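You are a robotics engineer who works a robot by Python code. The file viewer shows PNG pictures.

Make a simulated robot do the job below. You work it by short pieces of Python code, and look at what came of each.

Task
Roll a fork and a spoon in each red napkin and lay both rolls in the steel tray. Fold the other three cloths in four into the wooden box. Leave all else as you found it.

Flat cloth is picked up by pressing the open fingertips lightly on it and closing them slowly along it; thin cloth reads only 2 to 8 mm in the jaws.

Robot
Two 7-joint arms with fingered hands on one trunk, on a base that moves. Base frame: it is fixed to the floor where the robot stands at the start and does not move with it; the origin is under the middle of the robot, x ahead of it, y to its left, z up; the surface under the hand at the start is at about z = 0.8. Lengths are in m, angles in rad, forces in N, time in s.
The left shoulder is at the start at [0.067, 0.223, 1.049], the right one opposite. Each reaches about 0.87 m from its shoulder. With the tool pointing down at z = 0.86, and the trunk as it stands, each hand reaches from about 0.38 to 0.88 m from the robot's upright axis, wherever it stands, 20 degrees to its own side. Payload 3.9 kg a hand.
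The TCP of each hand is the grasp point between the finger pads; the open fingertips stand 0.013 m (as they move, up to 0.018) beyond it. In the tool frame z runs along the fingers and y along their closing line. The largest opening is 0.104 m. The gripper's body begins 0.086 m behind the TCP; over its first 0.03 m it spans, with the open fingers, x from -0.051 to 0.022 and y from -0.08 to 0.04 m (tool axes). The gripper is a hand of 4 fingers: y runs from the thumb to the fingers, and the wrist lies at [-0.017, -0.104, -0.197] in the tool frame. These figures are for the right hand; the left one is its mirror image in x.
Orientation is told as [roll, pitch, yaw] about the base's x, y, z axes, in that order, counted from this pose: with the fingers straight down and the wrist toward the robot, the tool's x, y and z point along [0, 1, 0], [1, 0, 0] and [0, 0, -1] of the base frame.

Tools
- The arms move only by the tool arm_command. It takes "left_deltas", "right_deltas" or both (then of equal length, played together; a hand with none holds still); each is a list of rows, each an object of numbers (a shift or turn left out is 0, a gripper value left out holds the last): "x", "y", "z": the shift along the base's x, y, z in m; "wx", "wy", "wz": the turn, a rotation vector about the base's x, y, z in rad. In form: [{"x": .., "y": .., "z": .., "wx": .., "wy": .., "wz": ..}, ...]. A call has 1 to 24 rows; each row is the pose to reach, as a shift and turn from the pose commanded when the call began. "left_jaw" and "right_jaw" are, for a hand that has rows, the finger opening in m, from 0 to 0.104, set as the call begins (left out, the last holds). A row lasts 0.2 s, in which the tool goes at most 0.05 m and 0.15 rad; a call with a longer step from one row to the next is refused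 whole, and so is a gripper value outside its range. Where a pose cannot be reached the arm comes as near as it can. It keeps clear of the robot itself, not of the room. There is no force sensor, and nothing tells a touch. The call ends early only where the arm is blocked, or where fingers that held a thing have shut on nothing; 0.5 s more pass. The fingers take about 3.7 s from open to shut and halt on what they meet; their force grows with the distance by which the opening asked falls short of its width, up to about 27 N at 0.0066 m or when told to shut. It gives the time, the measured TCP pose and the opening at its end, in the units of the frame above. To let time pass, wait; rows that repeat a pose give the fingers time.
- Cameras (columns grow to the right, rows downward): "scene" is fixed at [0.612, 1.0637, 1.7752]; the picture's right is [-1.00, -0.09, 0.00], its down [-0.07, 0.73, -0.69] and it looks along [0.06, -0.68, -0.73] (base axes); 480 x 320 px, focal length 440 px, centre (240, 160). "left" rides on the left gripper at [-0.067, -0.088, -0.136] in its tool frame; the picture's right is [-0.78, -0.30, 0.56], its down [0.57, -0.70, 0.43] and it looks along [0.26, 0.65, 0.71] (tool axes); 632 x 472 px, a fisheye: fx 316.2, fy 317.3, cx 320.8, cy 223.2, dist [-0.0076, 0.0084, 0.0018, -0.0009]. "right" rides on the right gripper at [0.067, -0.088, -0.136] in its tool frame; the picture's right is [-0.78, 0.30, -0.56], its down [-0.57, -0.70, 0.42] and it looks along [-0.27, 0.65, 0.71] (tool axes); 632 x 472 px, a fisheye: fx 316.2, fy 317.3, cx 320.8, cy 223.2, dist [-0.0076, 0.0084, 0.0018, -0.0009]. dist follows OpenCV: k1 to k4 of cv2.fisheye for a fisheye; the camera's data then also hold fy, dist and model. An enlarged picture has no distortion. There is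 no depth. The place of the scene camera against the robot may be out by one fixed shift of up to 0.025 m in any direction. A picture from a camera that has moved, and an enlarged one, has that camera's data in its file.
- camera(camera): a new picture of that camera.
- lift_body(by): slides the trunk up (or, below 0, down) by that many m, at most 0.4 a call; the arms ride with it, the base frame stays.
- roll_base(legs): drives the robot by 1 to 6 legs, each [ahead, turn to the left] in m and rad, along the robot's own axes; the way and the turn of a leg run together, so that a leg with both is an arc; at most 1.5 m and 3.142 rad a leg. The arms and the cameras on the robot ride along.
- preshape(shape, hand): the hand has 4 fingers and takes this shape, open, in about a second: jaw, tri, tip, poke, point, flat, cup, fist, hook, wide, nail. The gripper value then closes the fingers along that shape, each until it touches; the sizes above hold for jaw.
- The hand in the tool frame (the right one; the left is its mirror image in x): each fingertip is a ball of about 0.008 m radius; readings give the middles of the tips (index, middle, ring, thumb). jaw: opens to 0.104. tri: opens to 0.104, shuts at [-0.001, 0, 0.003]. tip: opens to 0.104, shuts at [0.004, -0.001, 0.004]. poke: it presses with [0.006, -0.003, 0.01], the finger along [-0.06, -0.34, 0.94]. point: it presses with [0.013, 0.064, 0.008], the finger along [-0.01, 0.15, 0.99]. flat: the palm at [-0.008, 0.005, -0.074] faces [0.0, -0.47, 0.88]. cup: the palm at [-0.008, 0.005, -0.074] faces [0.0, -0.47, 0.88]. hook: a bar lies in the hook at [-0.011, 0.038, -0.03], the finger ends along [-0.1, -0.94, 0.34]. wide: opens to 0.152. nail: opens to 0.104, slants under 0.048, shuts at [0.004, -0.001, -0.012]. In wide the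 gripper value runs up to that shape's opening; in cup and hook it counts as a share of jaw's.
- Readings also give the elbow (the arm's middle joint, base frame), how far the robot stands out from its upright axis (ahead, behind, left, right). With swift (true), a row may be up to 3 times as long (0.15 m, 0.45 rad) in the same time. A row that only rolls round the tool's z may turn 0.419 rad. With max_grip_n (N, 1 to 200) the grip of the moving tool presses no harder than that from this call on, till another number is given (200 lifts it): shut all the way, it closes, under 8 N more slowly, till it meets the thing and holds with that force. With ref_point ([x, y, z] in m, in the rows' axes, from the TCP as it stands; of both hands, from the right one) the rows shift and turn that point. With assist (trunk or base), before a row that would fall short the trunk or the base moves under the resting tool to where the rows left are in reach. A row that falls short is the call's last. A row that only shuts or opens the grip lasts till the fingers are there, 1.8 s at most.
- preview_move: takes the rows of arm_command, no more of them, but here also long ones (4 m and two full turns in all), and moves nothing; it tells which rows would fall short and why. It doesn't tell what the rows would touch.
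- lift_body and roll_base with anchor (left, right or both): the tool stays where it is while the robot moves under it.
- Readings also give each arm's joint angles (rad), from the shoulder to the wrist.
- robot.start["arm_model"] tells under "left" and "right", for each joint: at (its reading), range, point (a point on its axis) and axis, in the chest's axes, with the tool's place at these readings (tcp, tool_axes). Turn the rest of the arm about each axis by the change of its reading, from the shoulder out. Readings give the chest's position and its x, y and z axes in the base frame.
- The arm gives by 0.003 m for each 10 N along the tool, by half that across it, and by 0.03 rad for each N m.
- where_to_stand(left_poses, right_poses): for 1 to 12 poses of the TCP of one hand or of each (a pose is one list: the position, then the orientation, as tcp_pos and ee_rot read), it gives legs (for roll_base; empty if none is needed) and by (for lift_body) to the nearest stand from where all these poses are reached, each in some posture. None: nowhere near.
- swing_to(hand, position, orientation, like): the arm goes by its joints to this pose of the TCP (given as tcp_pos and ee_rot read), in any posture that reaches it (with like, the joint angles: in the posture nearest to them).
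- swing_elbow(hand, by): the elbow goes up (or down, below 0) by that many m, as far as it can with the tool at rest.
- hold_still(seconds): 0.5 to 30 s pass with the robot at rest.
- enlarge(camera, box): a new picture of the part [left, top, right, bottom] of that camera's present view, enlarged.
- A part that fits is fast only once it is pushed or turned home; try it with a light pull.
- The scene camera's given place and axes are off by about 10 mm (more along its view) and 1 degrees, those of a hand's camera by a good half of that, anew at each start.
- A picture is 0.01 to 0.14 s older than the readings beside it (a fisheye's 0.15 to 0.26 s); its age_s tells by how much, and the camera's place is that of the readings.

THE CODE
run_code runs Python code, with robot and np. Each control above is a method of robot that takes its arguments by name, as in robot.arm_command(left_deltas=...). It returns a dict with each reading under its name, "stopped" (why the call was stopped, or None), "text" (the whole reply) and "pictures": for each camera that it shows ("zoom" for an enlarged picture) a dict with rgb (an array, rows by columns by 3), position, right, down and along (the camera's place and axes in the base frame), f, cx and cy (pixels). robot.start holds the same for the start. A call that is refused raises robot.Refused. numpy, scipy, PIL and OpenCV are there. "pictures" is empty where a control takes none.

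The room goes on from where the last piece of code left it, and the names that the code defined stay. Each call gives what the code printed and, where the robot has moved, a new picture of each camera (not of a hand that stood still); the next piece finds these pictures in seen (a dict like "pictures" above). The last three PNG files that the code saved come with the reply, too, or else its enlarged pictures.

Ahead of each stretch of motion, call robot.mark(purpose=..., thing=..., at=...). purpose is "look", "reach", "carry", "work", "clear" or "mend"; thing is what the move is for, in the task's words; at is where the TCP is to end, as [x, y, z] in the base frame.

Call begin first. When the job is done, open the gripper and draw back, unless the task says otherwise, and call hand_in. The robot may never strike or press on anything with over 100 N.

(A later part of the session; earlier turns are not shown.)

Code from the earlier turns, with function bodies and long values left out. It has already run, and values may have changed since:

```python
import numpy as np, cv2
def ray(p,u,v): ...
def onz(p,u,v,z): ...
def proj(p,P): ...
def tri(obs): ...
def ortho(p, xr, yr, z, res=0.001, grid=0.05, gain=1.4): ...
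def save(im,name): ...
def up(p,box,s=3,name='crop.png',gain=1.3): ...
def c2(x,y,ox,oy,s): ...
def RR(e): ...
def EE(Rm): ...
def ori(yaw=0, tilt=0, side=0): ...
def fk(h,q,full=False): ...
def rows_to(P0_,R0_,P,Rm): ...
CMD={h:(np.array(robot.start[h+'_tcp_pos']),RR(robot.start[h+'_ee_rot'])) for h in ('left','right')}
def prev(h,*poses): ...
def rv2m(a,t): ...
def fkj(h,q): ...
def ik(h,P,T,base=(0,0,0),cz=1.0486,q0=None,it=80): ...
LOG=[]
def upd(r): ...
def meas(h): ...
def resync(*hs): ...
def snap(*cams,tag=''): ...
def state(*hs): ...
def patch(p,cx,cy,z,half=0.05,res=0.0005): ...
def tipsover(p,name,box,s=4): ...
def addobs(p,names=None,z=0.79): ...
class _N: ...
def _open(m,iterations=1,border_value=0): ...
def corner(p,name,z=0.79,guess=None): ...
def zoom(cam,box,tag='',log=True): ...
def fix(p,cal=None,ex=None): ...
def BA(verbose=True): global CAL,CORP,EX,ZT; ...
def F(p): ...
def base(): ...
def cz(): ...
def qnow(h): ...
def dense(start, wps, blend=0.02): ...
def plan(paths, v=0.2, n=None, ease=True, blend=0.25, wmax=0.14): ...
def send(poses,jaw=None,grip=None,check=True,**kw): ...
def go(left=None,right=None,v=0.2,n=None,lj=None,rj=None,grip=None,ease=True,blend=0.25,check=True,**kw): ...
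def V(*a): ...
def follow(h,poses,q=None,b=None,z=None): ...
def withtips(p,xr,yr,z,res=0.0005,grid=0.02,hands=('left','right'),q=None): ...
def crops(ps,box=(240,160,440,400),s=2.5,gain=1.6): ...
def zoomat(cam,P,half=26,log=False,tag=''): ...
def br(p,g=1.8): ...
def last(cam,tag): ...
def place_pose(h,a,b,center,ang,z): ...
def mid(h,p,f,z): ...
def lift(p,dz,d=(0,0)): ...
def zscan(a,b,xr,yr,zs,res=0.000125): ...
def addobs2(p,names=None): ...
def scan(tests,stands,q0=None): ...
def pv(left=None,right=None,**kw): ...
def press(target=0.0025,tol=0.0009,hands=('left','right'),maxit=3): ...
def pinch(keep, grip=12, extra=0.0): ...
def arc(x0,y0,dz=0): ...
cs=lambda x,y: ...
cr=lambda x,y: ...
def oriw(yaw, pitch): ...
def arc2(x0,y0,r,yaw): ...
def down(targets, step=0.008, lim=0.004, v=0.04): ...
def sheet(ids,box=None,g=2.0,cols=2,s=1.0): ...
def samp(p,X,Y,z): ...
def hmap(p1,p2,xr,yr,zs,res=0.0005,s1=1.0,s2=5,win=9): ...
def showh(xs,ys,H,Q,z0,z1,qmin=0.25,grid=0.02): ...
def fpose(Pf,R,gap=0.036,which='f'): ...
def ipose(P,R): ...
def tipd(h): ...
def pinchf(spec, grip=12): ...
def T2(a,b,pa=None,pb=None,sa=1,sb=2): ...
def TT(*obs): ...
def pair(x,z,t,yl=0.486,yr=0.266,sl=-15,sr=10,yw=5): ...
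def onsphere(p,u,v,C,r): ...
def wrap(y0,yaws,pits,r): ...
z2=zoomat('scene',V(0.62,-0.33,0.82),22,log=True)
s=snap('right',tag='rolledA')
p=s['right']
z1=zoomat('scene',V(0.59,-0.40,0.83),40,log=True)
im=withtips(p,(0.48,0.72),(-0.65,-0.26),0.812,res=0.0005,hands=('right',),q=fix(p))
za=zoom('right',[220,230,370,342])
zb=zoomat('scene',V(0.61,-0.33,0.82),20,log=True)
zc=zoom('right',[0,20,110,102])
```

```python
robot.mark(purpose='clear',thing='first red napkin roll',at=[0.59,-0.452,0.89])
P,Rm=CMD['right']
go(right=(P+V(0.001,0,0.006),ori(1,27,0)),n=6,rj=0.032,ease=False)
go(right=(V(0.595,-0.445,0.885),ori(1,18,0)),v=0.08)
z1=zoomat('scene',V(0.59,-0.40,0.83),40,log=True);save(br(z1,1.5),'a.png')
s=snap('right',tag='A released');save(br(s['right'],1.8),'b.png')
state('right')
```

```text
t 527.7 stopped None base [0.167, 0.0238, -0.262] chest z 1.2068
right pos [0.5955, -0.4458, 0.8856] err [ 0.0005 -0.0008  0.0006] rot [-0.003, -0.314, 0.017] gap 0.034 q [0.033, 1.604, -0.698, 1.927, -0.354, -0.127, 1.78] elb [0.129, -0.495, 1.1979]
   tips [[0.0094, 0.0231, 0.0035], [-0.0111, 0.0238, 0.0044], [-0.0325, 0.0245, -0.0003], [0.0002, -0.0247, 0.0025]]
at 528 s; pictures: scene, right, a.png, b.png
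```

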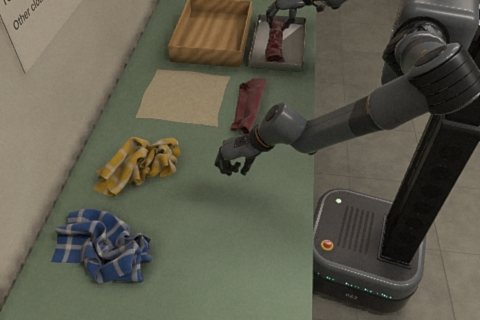

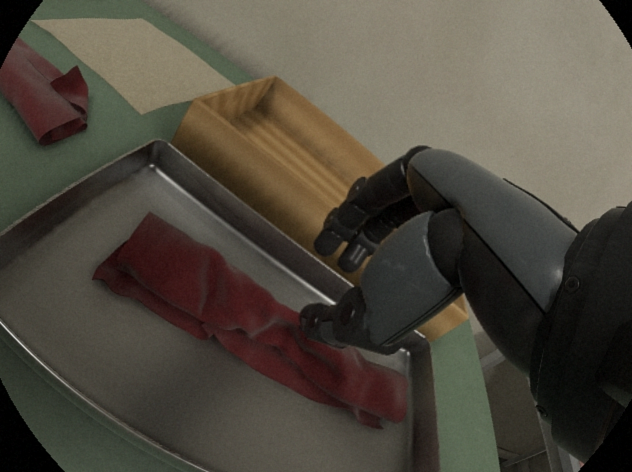

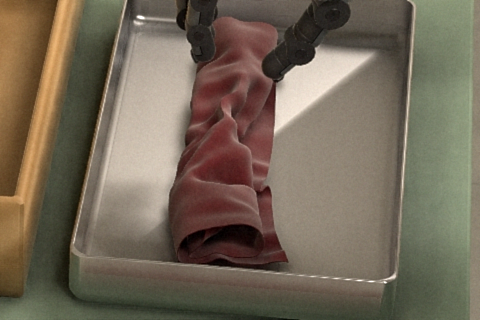

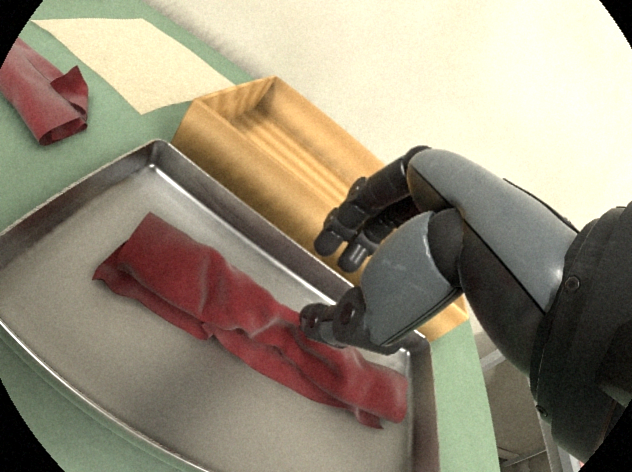

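```python
robot.mark(purpose='reach',thing='second red napkin roll',at=[0.65,-0.07,0.81])
go(right=[(V(0.61,-0.33,0.92),ori(0,8,0)),(V(0.645,-0.13,0.915),ori(-5,-8,0)),(V(0.652,-0.07,0.875),ori(-7,-15,0))],v=0.16,rj=0.05)
state('right')
s=snap('right','left',tag='preB');p=s['right']
im=withtips(p,(0.58,0.78),(-0.25,0.11),0.805,res=0.0005,hands=('right',),q=fix(p))
save(br({'rgb':im},1.3),'a.png');save(br(p,1.8),'b.png')
z1=zoomat('scene',V(0.67,-0.07,0.81),50,log=True);save(br(z1,1.6),'c.png')
```

```text
t 531.1 stopped None base [0.167, 0.0239, -0.262] chest z 1.2067
right pos [0.6518, -0.0705, 0.8745] err [-0.0002 -0.0005 -0.0005] rot [-0.002, 0.258, -0.124] gap 0.0492 q [1.091, 0.651, -1.368, 1.95, 0.789, -1.391, 1.436] elb [0.413, -0.3771, 1.1201]
   tips [[0.0102, 0.033, 0.004], [-0.0114, 0.0328, 0.0046], [-0.0324, 0.0318, 0.0005], [0.0002, -0.033, 0.0019]]
at 531 s; pictures: scene, right, a.png, b.png, c.png
```

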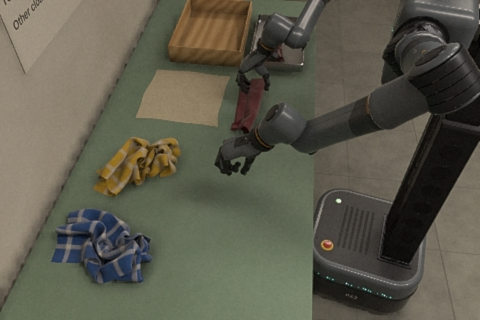

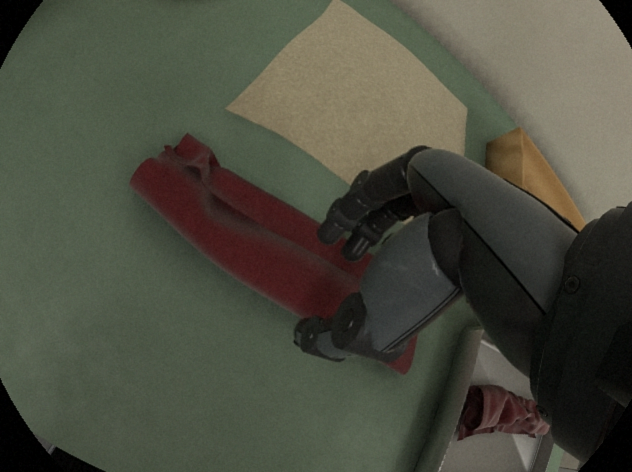

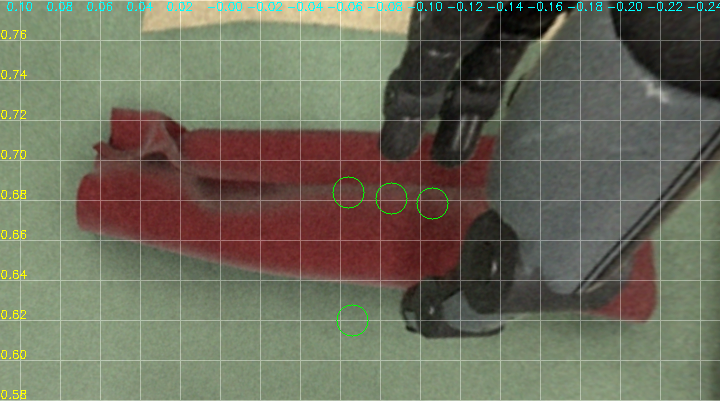

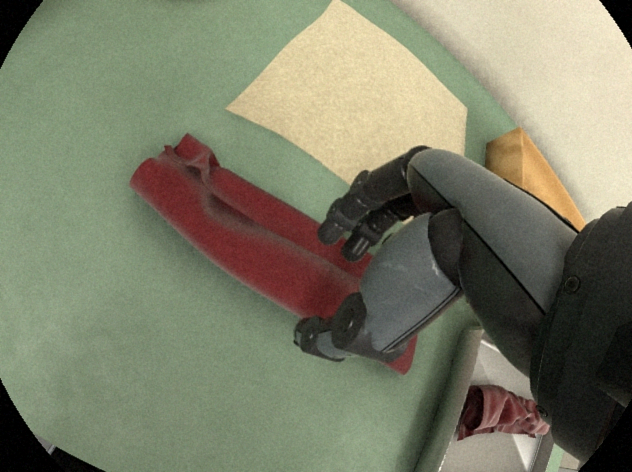

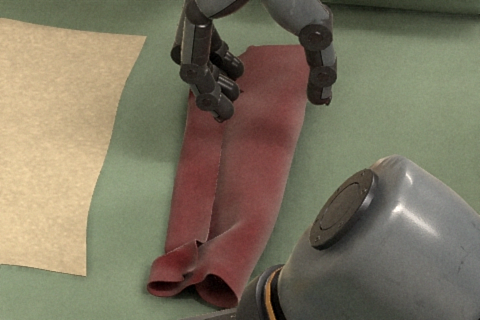

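```python
za=zoom('right',[120,120,400,330]);save(br(za,2.6),'a.png')
zb=zoomat('scene',V(0.68,0.04,0.81),20,log=True);save(br(zb,2.2),'b.png')
for q in LOG[-60:]: print(q['id'],q['cam'],q['tag'],q.get('zoom',False),end=' | ')
print()
print([ (q['id'],q['tag']) for q in LOG if q['tag'] and not q.get('zoom') and q['cam']=='right'])
```

```text
339 left over nearA2 False | 340 right over nearA2 False | 341 scene over nearA2 False | 342 left A2 wrapped False | 343 right A2 wrapped False | 344 scene A2 wrapped False | 345 right pre grip A2 False | 346 left pre grip A2 False | 347 right grip A2 False | 348 left grip A2 False | 349 right  True | 350 left lift A3 False | 351 right lift A3 False | 352 scene lift A3 False | 353 right  True | 354 right  True | 355 left carry A3 False | 356 right carry A3 False | 357 scene carry A3 False | 358 left over tray A3 False | 359 right over tray A3 False | 360 scene over tray A3 False | 361 scene  True | 362 left lay A3 False | 363 right lay A3 False | 364 scene lay A3 False | 365 scene  True | 366 left flip A3 False | 367 right flip A3 False | 368 scene flip A3 False | 369 scene  True | 370 left relift A3 False | 371 right relift A3 False | 372 scene relift A3 False | 373 scene  True | 374 left relift A3b False | 375 right relift A3b False | 376 scene relift A3b False | 377 scene  True | 378 right  True | 379 right preA False | 380 scene preA False | 381 scene  True | 382 right trail False | 383 scene  True | 384 right laidA False | 385 scene  True | 386 scene  True | 387 right rolledA False | 388 scene  True | 389 right  True | 390 scene  True | 391 right  True | 392 scene  True | 393 right A released False | 394 right preB False | 395 left preB False | 396 scene  True | 397 right  True | 398 scene  True | 
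[(1, 'start'), (4, 'lifted'), (6, 'stand1'), (14, 'hover sp1'), (16, 'pre sp'), (18, 'down sp'), (20, 'closed sp'), (22, 're sp'), (24, 'down sp'), (26, 'closed sp'), (28, 'lift sp'), (30, 'nail'), (32, 'nail down'), (34, 'lift sp2'), (37, 'set sp'), (39, 'pre f1'), (41, 'down f1'), (42, 'lift f1'), (47, 'over B'), (50, 'lift f2'), (59, 'pre flapA'), (61, 'press flapA'), (63, 'closed flapA'), (65, 'apex flapA'), (67, 'mid flapA'), (69, 'laid flapA'), (71, 'after flapA'), (73, 'pre push'), (75, 'pushed'), (77, 'pre nearA'), (79, 'press nearA'), (81, 'closed nearA'), (83, 'lift nearA'), (84, 'press nearA2'), (85, 'closed nearA2'), (88, 'lift nearA2'), (90, 'apex nearA'), (92, 'over nearA'), (94, 'after overA'), (97, 'pre rollA'), (99, 'down rollA'), (101, 'grip rollA'), (103, 'grip rollA'), (105, 'lift rollA'), (107, 'over tray'), (109, 'lay rollA'), (110, 'rolled A'), (111, 'after A'), (112, 'A2'), (114, 'pre flapB'), (116, 'closed flapB'), (119, 'closed flapB2'), (121, 'apex flapB'), (123, 'mid flapB'), (126, 'after flapB'), (128, 'pre nearB'), (130, 'closed nearB'), (132, 'apex nearB'), (134, 'over nearB'), (136, 'released B'), (138, 'B wrapped'), (140, 'pre fixA'), (142, 'grip fixA'), (144, 're fixA'), (146, 'lift fixA'), (148, 'hang fixA'), (150, 'set fixA'), (152, 'after fixA'), (154, 'ctx2'), (164, 'pre regrip A'), (166, 'regrip A'), (167, 'lift A2'), (172, 'carry A2'), (178, 'laid A2'), (181, 'A2 released'), (190, 'pre tail A2'), (192, 'tail out A2'), (196, 'over bowl'), (198, 'bowl pressed'), (200, 'unhook'), (204, 'unhook2'), (208, 'spoon out1'), (210, 'pre corner A2'), (213, 'tail out A3'), (219, 'fork out1'), (224, 'creep'), (228, 'fork pinned'), (231, 'fork pinned2'), (236, 'fork pinned3'), (239, 'off fork1'), (242, 'pinch Rcorner'), (246, 'off fork2'), (249,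 'off fork3'), (253, 'fork out2'), (256, 'fork parked'), (262, 'hang A'), (269, 'hang A turned'), (280, 'swap A'), (283, 'hang TL'), (293, 'FL approach'), (296, 'FL pinched'), (300, 'open A'), (303, 'laying A'), (306, 'A spread'), (311, 'pre nail2'), (313, 'lift cut2'), (317, 'fork over A'), (320, 'pre flapA2'), (323, 'closed flapA2'), (325, 'apex flapA2'), (327, 'mid flapA2'), (330, 'after flapA2'), (333, 'pre nearA2'), (335, 'closed nearA2'), (337, 'apex nearA2'), (340, 'over nearA2'), (343, 'A2 wrapped'), (345, 'pre grip A2'), (347, 'grip A2'), (351, 'lift A3'), (356, 'carry A3'), (359, 'over tray A3'), (363, 'lay A3'), (367, 'flip A3'), (371, 'relift A3'), (375, 'relift A3b'), (379, 'preA'), (382, 'trail'), (384, 'laidA'), (387, 'rolledA'), (393, 'A released'), (394, 'preB')]
at 531 s; pictures: a.png, b.png
```

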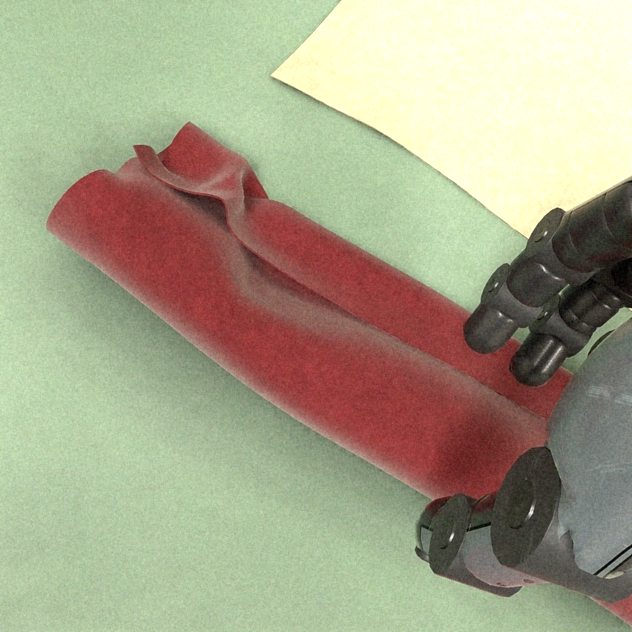

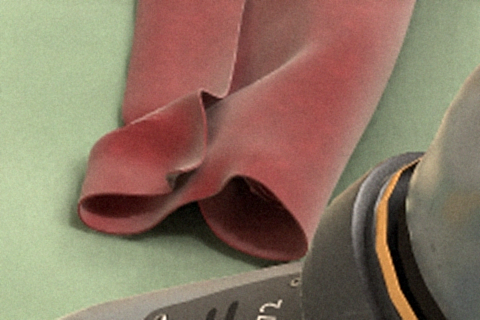

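```python
ims=[]
for i in (114,126,128,138):
    p=LOG[i];im=ortho(fix(p),(0.50,0.82),(-0.25,0.11),0.802,res=0.0007,grid=0.02,gain=2.0);cv2.putText(im,str(i),(40,40),0,0.7,(255,255,0),2);ims.append(im)
save(np.vstack([np.hstack(ims[:2]),np.hstack(ims[2:])]),'a.png')
save(sheet([121,123,126,132,134,138],s=0.8,cols=2),'b.png')
```

```text
at 531 s; pictures: a.png, b.png
```

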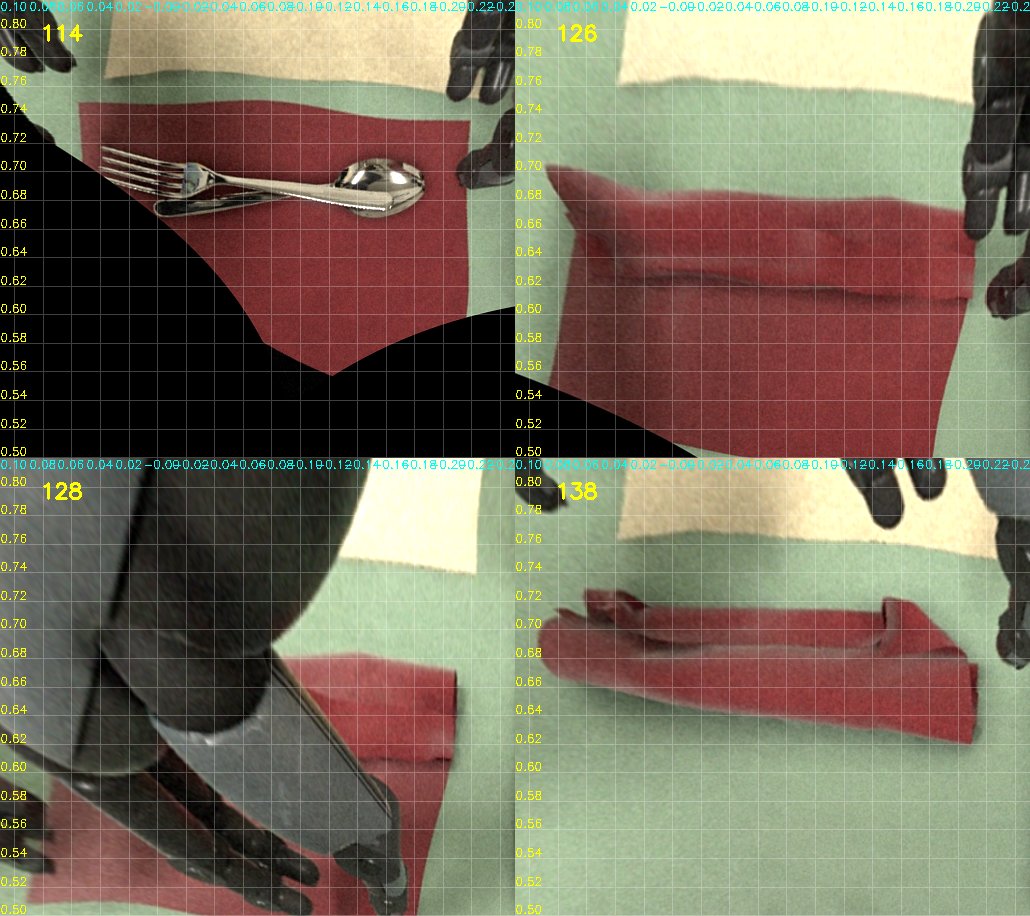

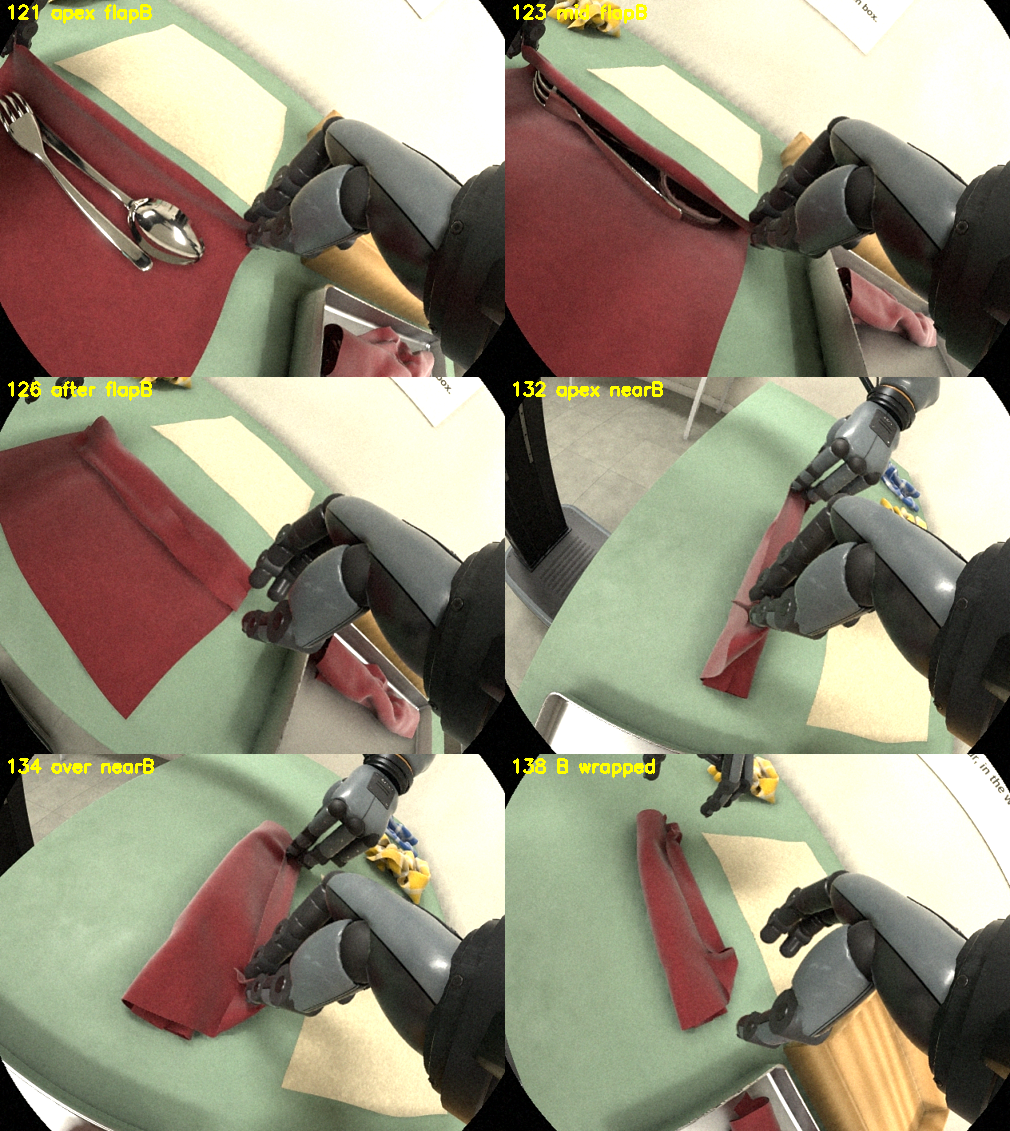

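```python
robot.mark(purpose='reach',thing='second red napkin roll',at=[0.647,-0.058,0.813])
Rb=ori(-7,-5,0)
go(right=[(V(0.647,-0.059,0.835),Rb),(V(0.647,-0.059,0.821),Rb)],v=0.08)
down({'right':(V(0.647,-0.059,0.812),Rb)},step=0.005,lim=0.003)
state('right')
s=snap('right',tag='downB');p=s['right']
im=withtips(p,(0.58,0.78),(-0.25,0.11),0.805,res=0.0005,hands=('right',),q=fix(p))
save(br({'rgb':im},1.3),'a.png');save(br(zoom('right',[220,170,440,380]),2.2),'b.png')
z1=zoomat('scene',V(0.67,-0.07,0.81),26,log=True);save(br(z1,1.8),'c.png')
```

```text
t 533.7 stopped None base [0.167, 0.0238, -0.262] chest z 1.2067
right pos [0.6473, -0.0595, 0.8141] err [ 0.0003 -0.0005  0.0021] rot [0.0, 0.082, -0.124] gap 0.0496 q [0.976, 0.604, -1.515, 1.908, 0.412, -1.297, 1.585] elb [0.398, -0.37, 1.0809]
   tips [[0.01, 0.0316, 0.0024], [-0.0113, 0.0315, 0.0033], [-0.0318, 0.0319, 0.0003], [-0.0002, -0.0338, 0.0033]]
at 534 s; pictures: scene, right, a.png, b.png, c.png
```

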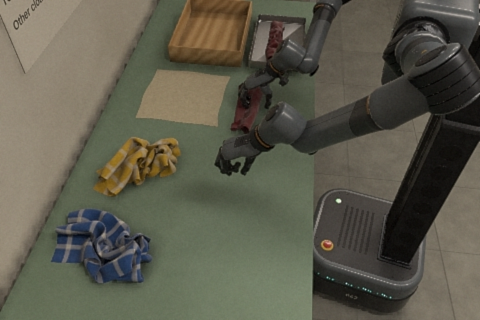

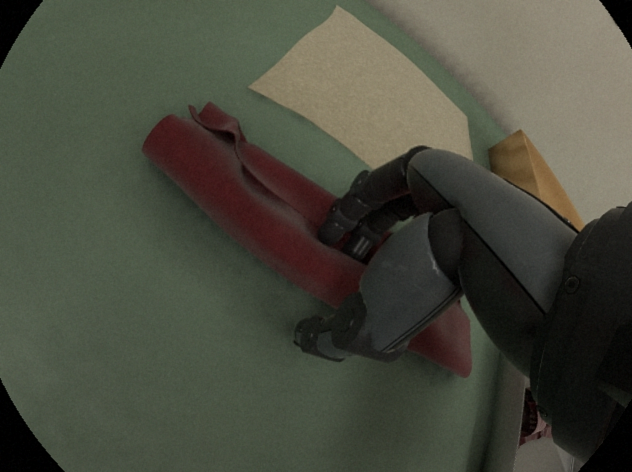

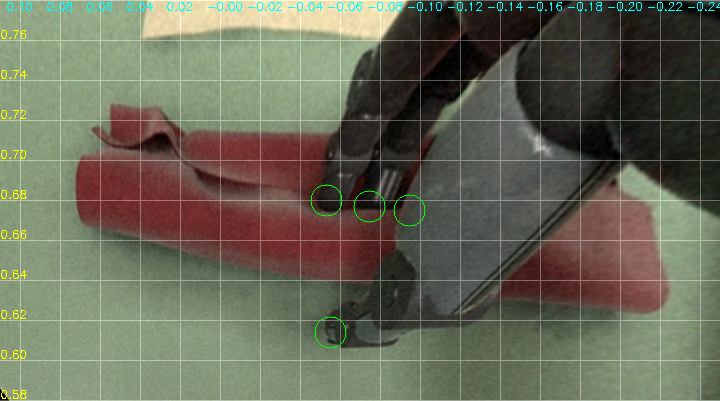

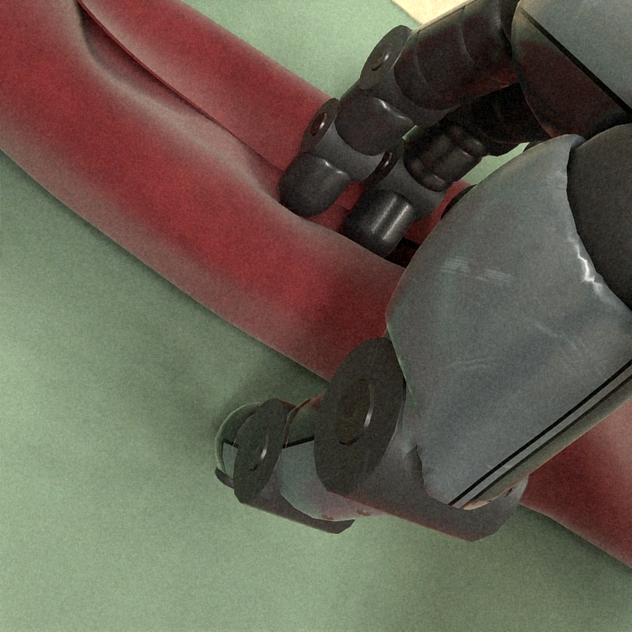

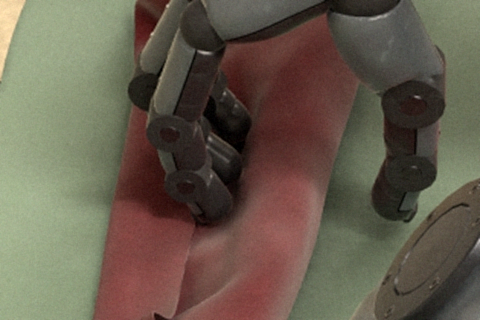

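```python
P0=CMD['right'][0];ps=[]
for k in range(1,12):
    f=min(1,k/9);g=max(0,(k-3)/6) if k<9 else 1
    dz=0.002 if k<=3 else 0.0012
    ps.append((P0+V(0.010*g,-0.0012*g,dz),ori(-7,-5-8*f,0)))
send({'right':ps},{'right':0},9)
print(tipd('right'));state('right')
s=snap('right',tag='gripB');p=s['right']
save(br(p,2.0),'a.png');save(br(zoom('right',[220,170,440,380]),2.2),'b.png')
z1=zoomat('scene',V(0.67,-0.07,0.81),34,log=True);save(br(z1,1.8),'c.png')
```

```text
(np.float64(0.0181), np.float64(0.0207))
t 536.4 stopped None base [0.167, 0.0239, -0.262] chest z 1.2073
right pos [0.6573, -0.06, 0.8166] err [0.0003 0.0002 0.0034] rot [-0.002, 0.227, -0.122] gap 0.0036 q [1.03, 0.571, -1.459, 1.824, 0.649, -1.29, 1.466] elb [0.412, -0.3599, 1.093]
   tips [[0.0066, 0.0038, 0.0022], [-0.0107, 0.0064, 0.0026], [-0.0302, 0.0029, 0.0009], [0.0, -0.0143, 0.003]]
at 537 s; pictures: scene, right, a.png, b.png, c.png
```

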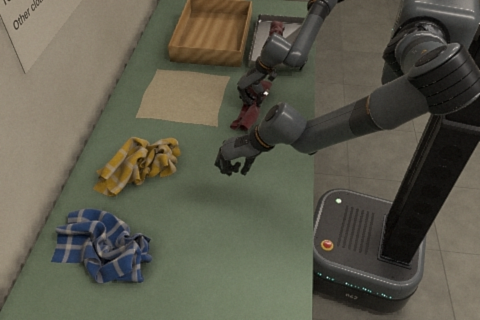

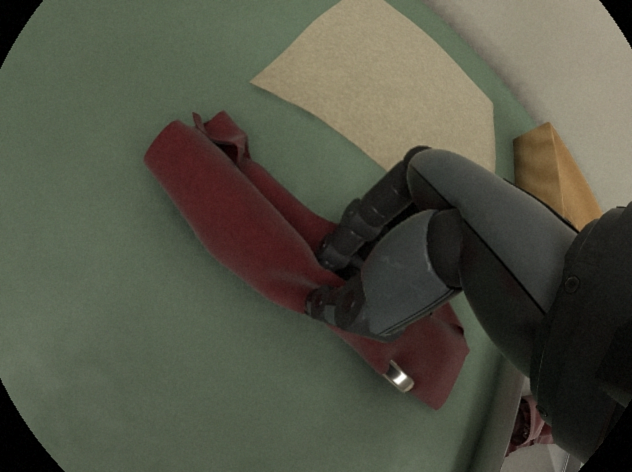

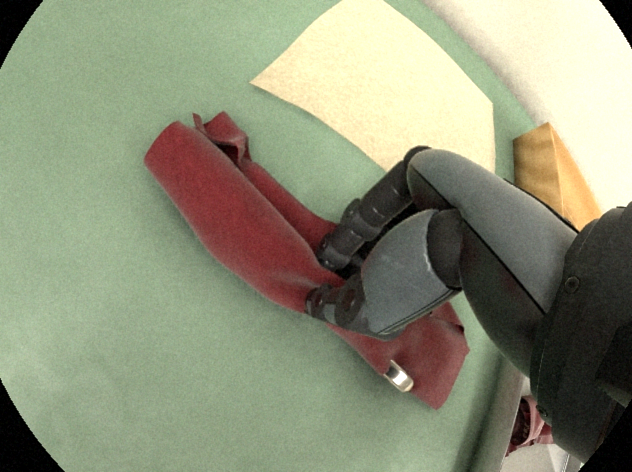

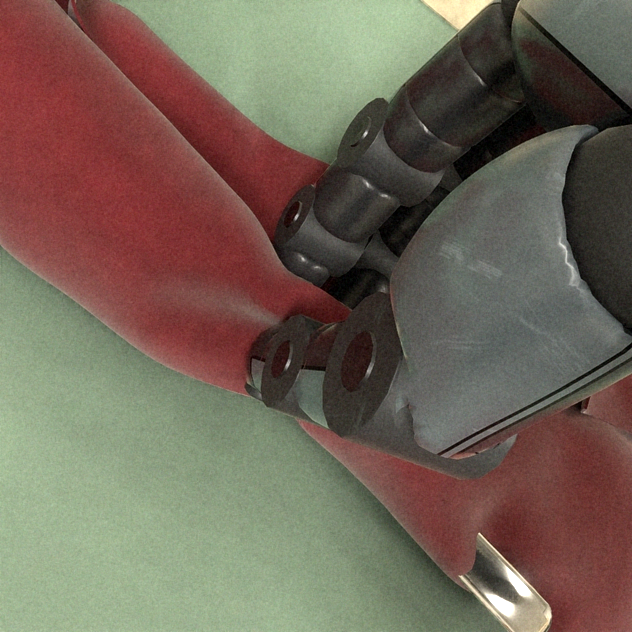

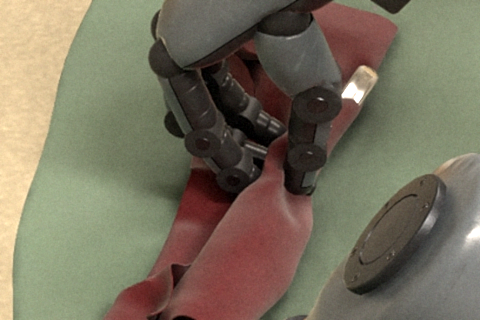

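```python
za=zoom('right',[340,300,480,420]);save(br(za,2.4),'a.png')
zb=zoomat('scene',V(0.635,-0.14,0.815),20,log=True);save(br(zb,1.9),'b.png')
zc=zoomat('left',V(0.66,-0.05,0.81),70,log=True);save(br(zc,2.2),'c.png')
```

```text
at 540 s; pictures: a.png, b.png, c.png
```

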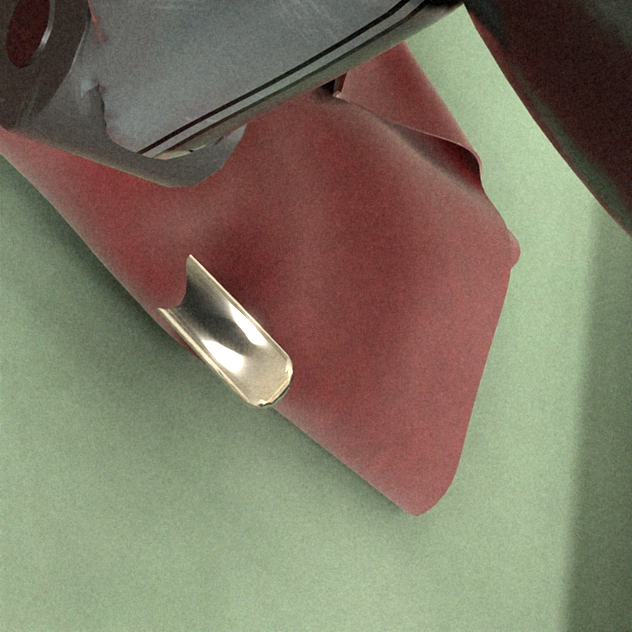

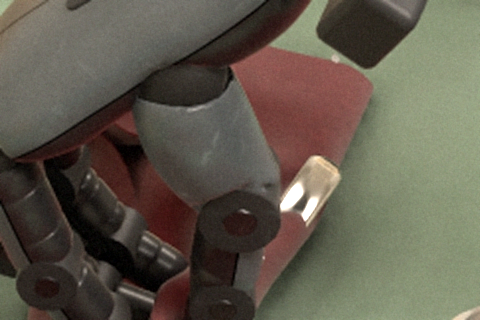

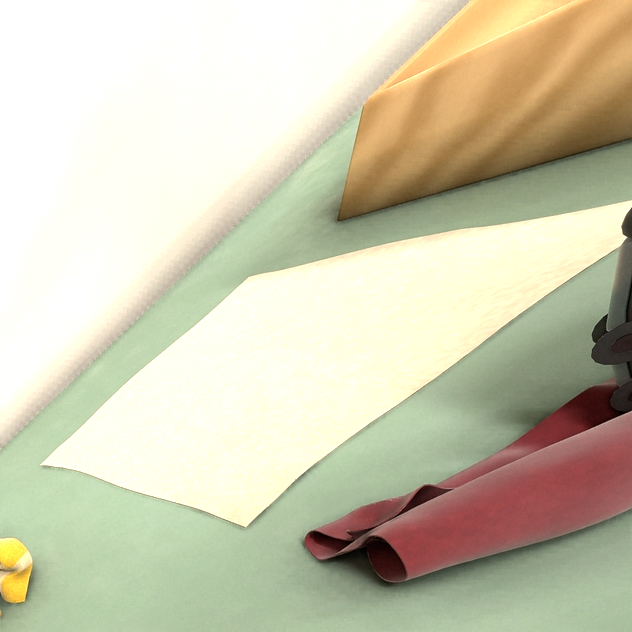

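```python
print('end',TT((za,279,392),(zb,330,163)))
print('end far corner',TT((za,292,365),(zb,314,158)))
print('end near corner',TT((za,255,404),(zb,340,175)))
print('hole near',TT((za,160,309),(zb,306,222)))
print('right end near corner',TT((za,420,514),(zb,372,88)))
zd=zoomat('right',V(0.69,0.06,0.82),50,log=True)
ze=zoomat('scene',V(0.69,0.05,0.815),20,log=True)
save(br(zd,2.4),'a.png');save(br(ze,2.2),'b.png')
zf=zoomat('left',V(0.69,0.06,0.82),24,log=True);save(br(zf,2.8),'c.png')
```

```text
end (array([ 0.6125, -0.1616,  0.7999]), [0.0009, 0.0009])
end far corner (array([ 0.6175, -0.1617,  0.8016]), [0.0012, 0.0012])
end near corner (array([ 0.6093, -0.1575,  0.7987]), [0.0008, 0.0008])
hole near (array([ 0.6181, -0.1238,  0.8074]), [0.0006, 0.0006])
right end near corner (array([ 0.5995, -0.2949,  0.7268]), [0.0003, 0.0003])
at 543 s; pictures: a.png, b.png, c.png
```

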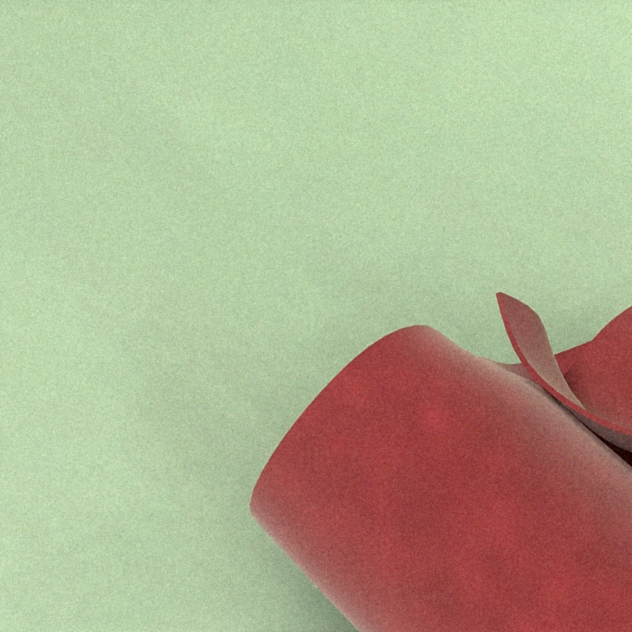

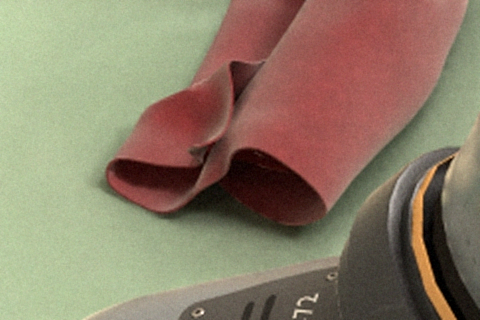

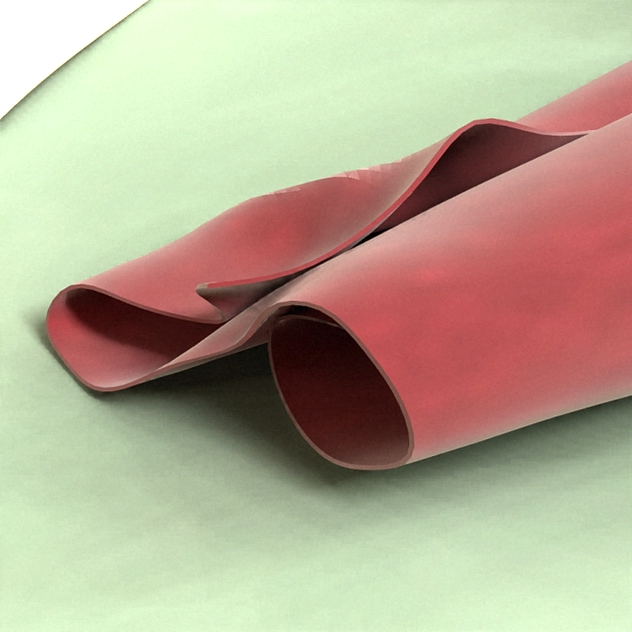

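```python
robot.mark(purpose='carry',thing='second red napkin roll into the steel tray',at=[0.54,-0.44,0.83])
go(right=[(V(0.657,-0.061,0.84),ori(-6,-13,0)),(V(0.645,-0.085,0.90),ori(-2,-13,0))],v=0.06)
print(tipd('right'));state('right')
s=snap('right','left',tag='liftB');p=s['right']
save(br(p,2.0),'a.png')
z1=zoomat('scene',V(0.65,-0.07,0.87),44,log=True);save(br(z1,1.8),'b.png')
zc=zoomat('left',V(0.66,-0.03,0.87),70,log=True);save(br(zc,2.2),'c.png')
```

```text
(np.float64(0.0157), np.float64(0.017))
t 545.4 stopped None base [0.167, 0.0238, -0.262] chest z 1.2065
right pos [0.6447, -0.0855, 0.8996] err [-0.0003 -0.0005 -0.0004] rot [0.0, 0.229, -0.035] gap 0.0 q [1.103, 0.749, -1.342, 2.051, 0.808, -1.368, 1.356] elb [0.4019, -0.399, 1.135]
   tips [[0.0076, 0.004, 0.0039], [-0.0109, 0.0053, 0.004], [-0.0288, 0.0006, -0.0014], [0.0007, -0.0117, 0.0034]]
at 546 s; pictures: scene, right, a.png, b.png, c.png
```

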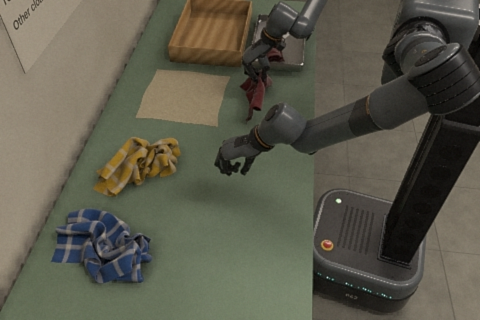

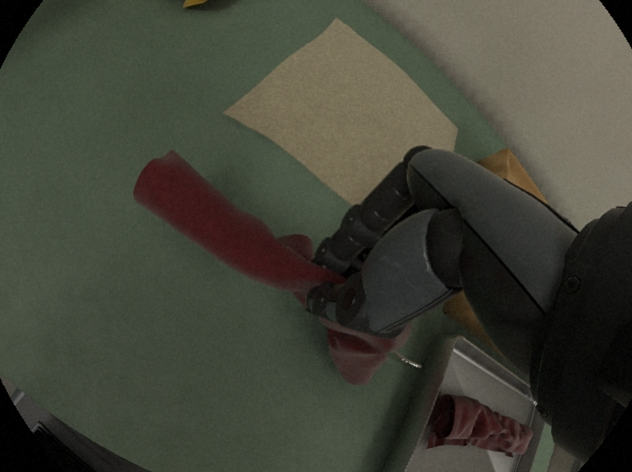

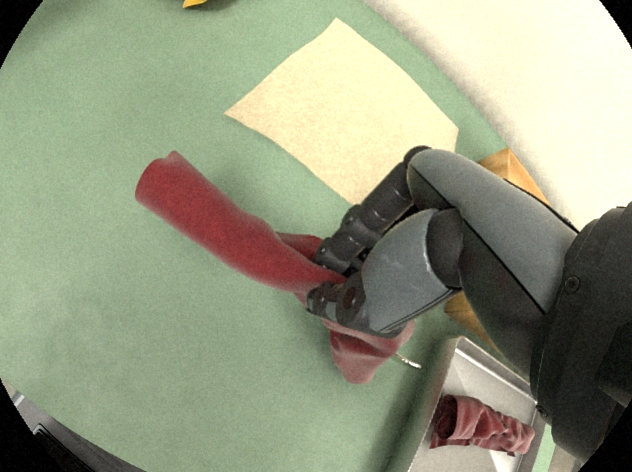

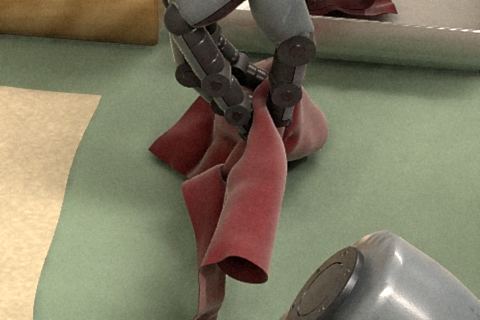

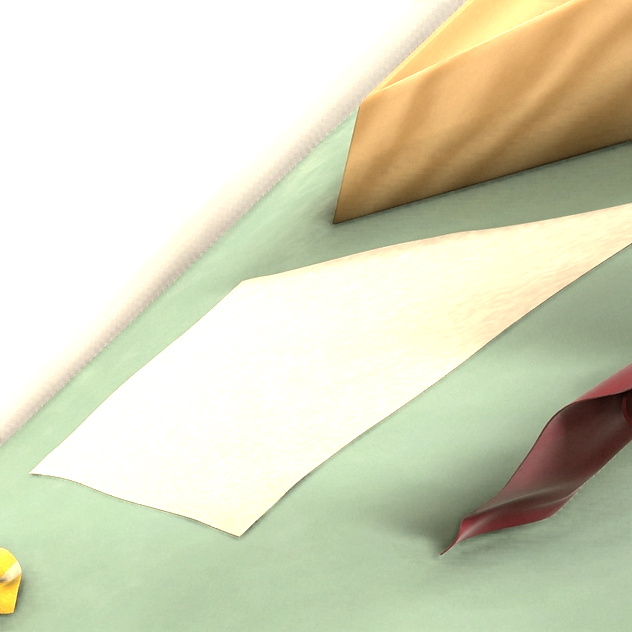

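```python
za=zoom('right',[290,280,440,410]);save(br(za,2.6),'a.png')
zb=zoomat('scene',V(0.65,-0.14,0.86),26,log=True);save(br(zb,2.0),'b.png')
zc=zoom('left',[360,130,560,330]);save(br(zc,2.4),'c.png')
print(proj(fix(s['left']),V(0.66,-0.0,0.88)))
```

```text
[669.0248  44.2349]
at 547 s; pictures: a.png, b.png, c.png
```

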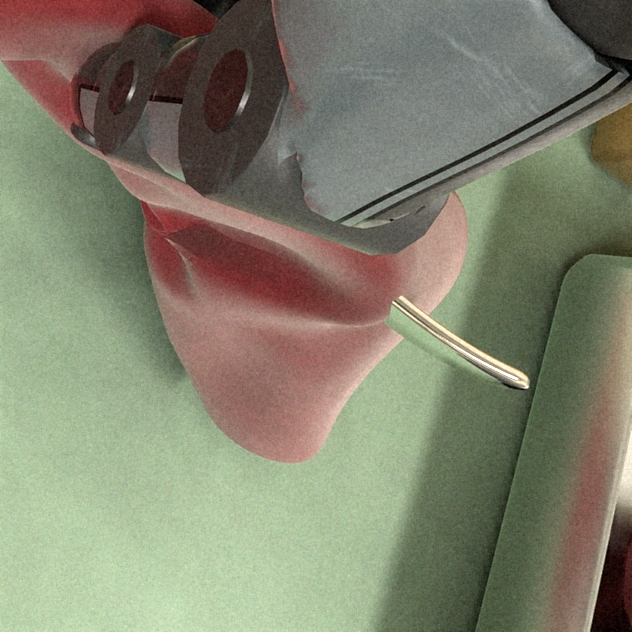

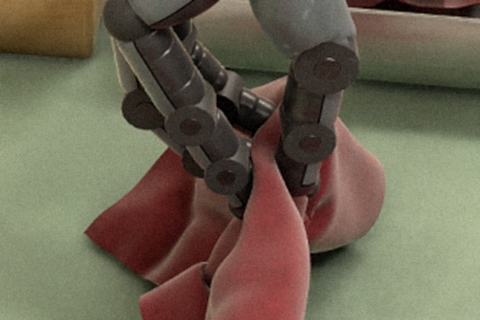

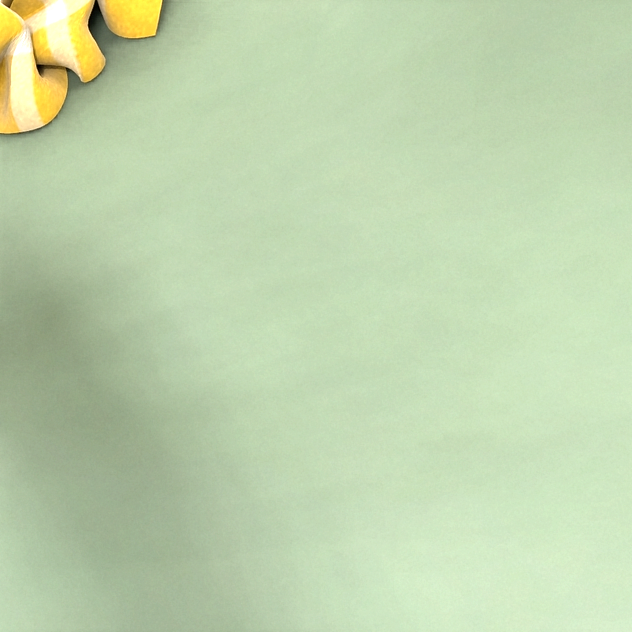

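```python
robot.mark(purpose='mend',thing='second red napkin roll: lay it back to tuck the fork in',at=[0.62,-0.02,0.82])
go(right=[(V(0.636,-0.06,0.865),ori(-2,-11,0)),(V(0.625,-0.035,0.835),ori(-2,-8,0)),(V(0.62,-0.022,0.822),ori(-2,-5,0))],v=0.06)
print(tipd('right'));state('right')
s=snap('right','left',tag='relaidB');p=s['right']
save(br(p,2.0),'a.png')
z1=zoomat('scene',V(0.63,-0.04,0.82),44,log=True);save(br(z1,1.8),'b.png')
za=zoom('right',[310,250,490,420]);save(br(za,2.6),'c.png')
```

```text
(np.float64(0.0157), np.float64(0.0175))
t 549.5 stopped None base [0.167, 0.0238, -0.262] chest z 1.2079
right pos [0.6196, -0.0218, 0.8214] err [-0.0004  0.0002 -0.0006] rot [0.004, 0.089, -0.033] gap 0.0 q [0.99, 0.555, -1.548, 1.963, 0.4, -1.332, 1.581] elb [0.4051, -0.3579, 1.08]
   tips [[0.0076, 0.004, 0.0039], [-0.0113, 0.0058, 0.0036], [-0.0303, 0.0016, 0.0002], [0.0007, -0.0117, 0.0034]]
at 550 s; pictures: scene, right, a.png, b.png, c.png
```

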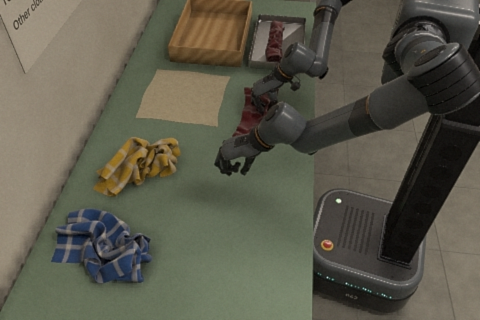

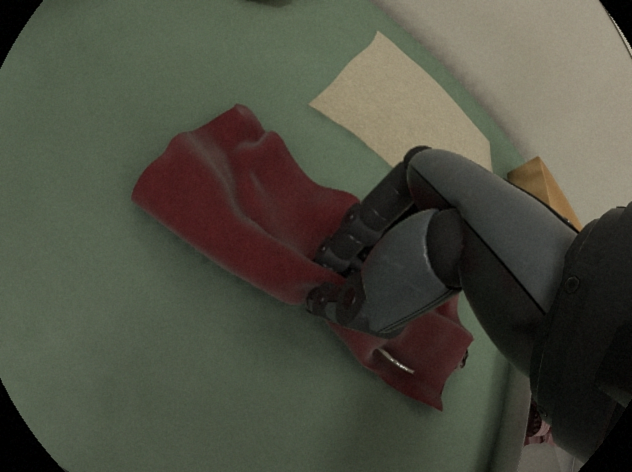

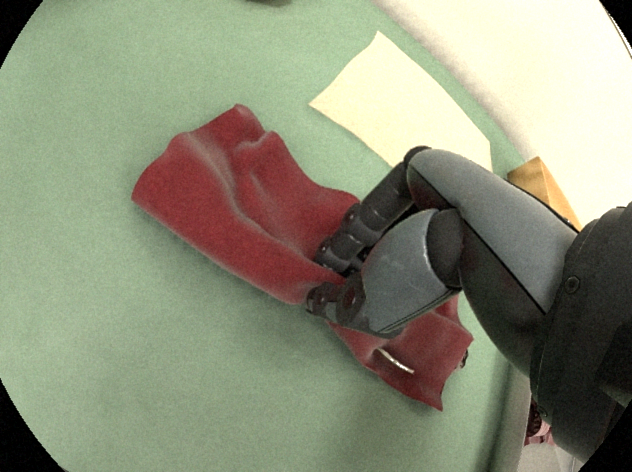

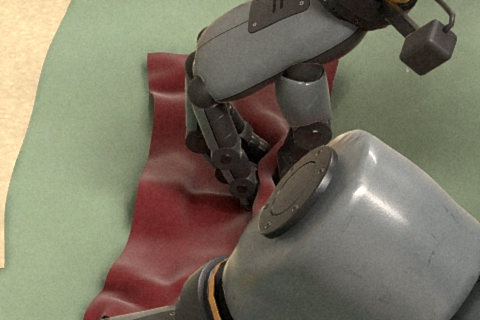

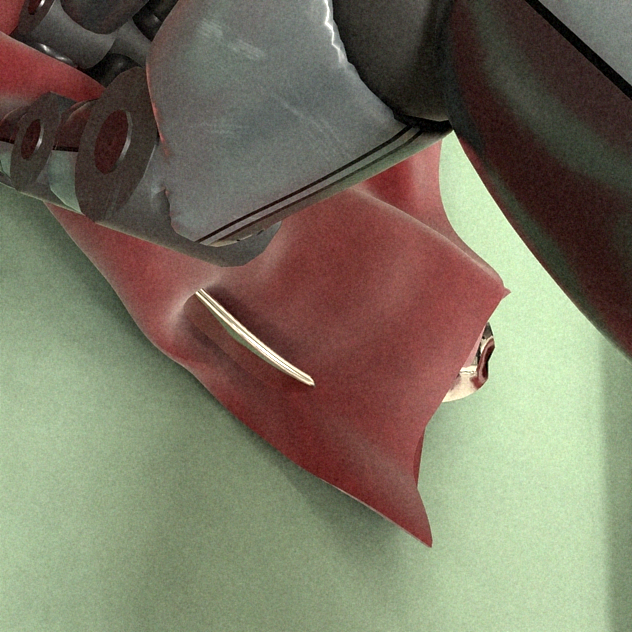

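```python
P,Rm=CMD['right']
go(right=(P+V(0,0,-0.002),Rm),n=5,rj=0.03,ease=False)
go(right=[(P+V(0,0,0.045),ori(0,-3,0))],v=0.08)
upd(robot.preshape(shape='tri',hand='right'));resync('right')
wp=[(V(0.612,-0.10,0.885),ori(45,0,0)),(V(0.605,-0.15,0.865),ori(88,0,0))]
pv(right=wp);follow('right',wp+[(V(0.605,-0.145,0.81),ori(90,0,0))])
s=snap('right',tag='B released');save(br(s['right'],2.0),'a.png')
state('right')
```

```text
13 every row is in reach
right [ 0.612 -0.1    0.885] e0.000 m0.31 [ 1.    1.03 -1.39  2.2   0.83 -0.76  0.53] elb [ 0.34 -0.46  1.15]
right [ 0.605 -0.15   0.865] e0.000 m0.57 [ 0.94  0.99 -1.15  1.95  1.73 -0.98 -0.85] elb [ 0.34 -0.45  1.14]
right [ 0.605 -0.145  0.81 ] e0.000 m0.68 [ 0.78  0.86 -1.08  1.83  1.6  -1.03 -0.94] elb [ 0.33 -0.43  1.09]
t 553.8 stopped None base [0.167, 0.0238, -0.262] chest z 1.2077
right pos [0.6197, -0.0226, 0.8662] err [0. 0. 0.] rot [-0.002, 0.056, -0.003] gap 0.0928 q [1.042, 0.602, -1.504, 2.068, 0.44, -1.386, 1.557] elb [0.4101, -0.367, 1.099]
   tips [[0.0117, 0.0589, 0.0033], [-0.0114, 0.0589, 0.0038], [-0.0294, -0.0062, -0.0499], [0.0003, -0.059, 0.0006]]
at 554 s; pictures: scene, right, a.png
```

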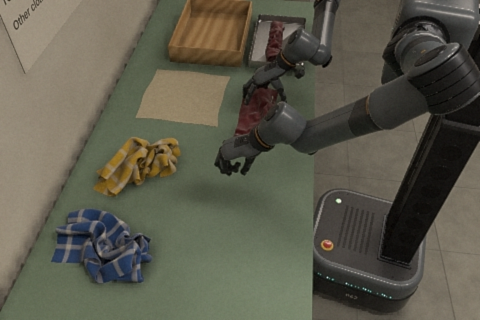

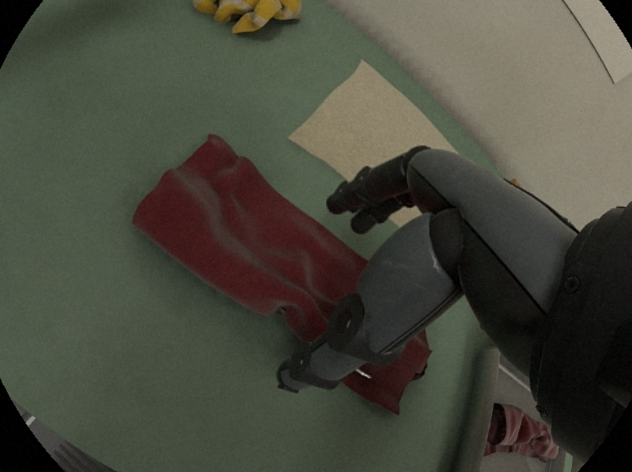

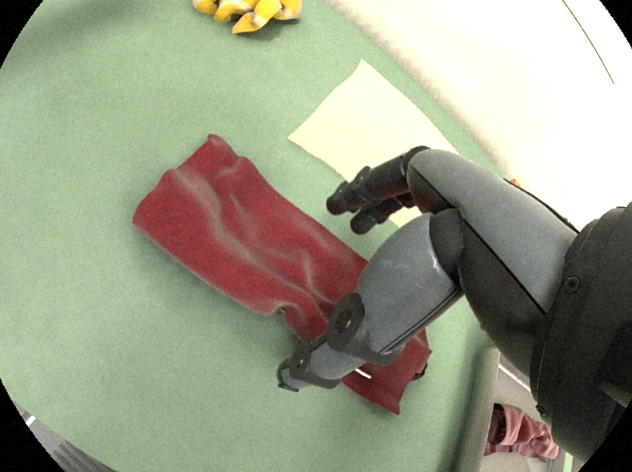

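```python
robot.mark(purpose='mend',thing='fork handle back into the second roll',at=[0.605,-0.145,0.81])
go(right=[(V(0.612,-0.10,0.88),ori(45,0,0)),(V(0.605,-0.165,0.862),ori(88,0,0))],n=14,rj=0.014)
s=snap('right',tag='B right end');p=s['right'];save(br(p,2.0),'a.png')
za=zoomat('right',V(0.615,-0.12,0.81),80,log=True);save(br(za,2.4),'b.png')
im=withtips(p,(0.54,0.76),(-0.22,0.14),0.805,res=0.0005,hands=('right',),q=fix(p));save(br({'rgb':im},1.3),'c.png')
state('right')
```

```text
t 557.2 stopped None base [0.167, 0.0238, -0.262] chest z 1.2079
right pos [0.6047, -0.1649, 0.8621] err [-0.0003  0.0001  0.0001] rot [0.0, -0.004, 1.537] gap 0.0152 q [1.3, 1.077, -1.564, 1.925, 2.039, -0.745, -1.012] elb [0.361, -0.4499, 1.2178]
   tips [[0.0079, 0.0149, 0.004], [-0.0111, 0.0149, 0.0042], [-0.0303, -0.0068, -0.0542], [0.0005, -0.016, 0.0033]]
at 557 s; pictures: scene, right, a.png, b.png, c.png
```

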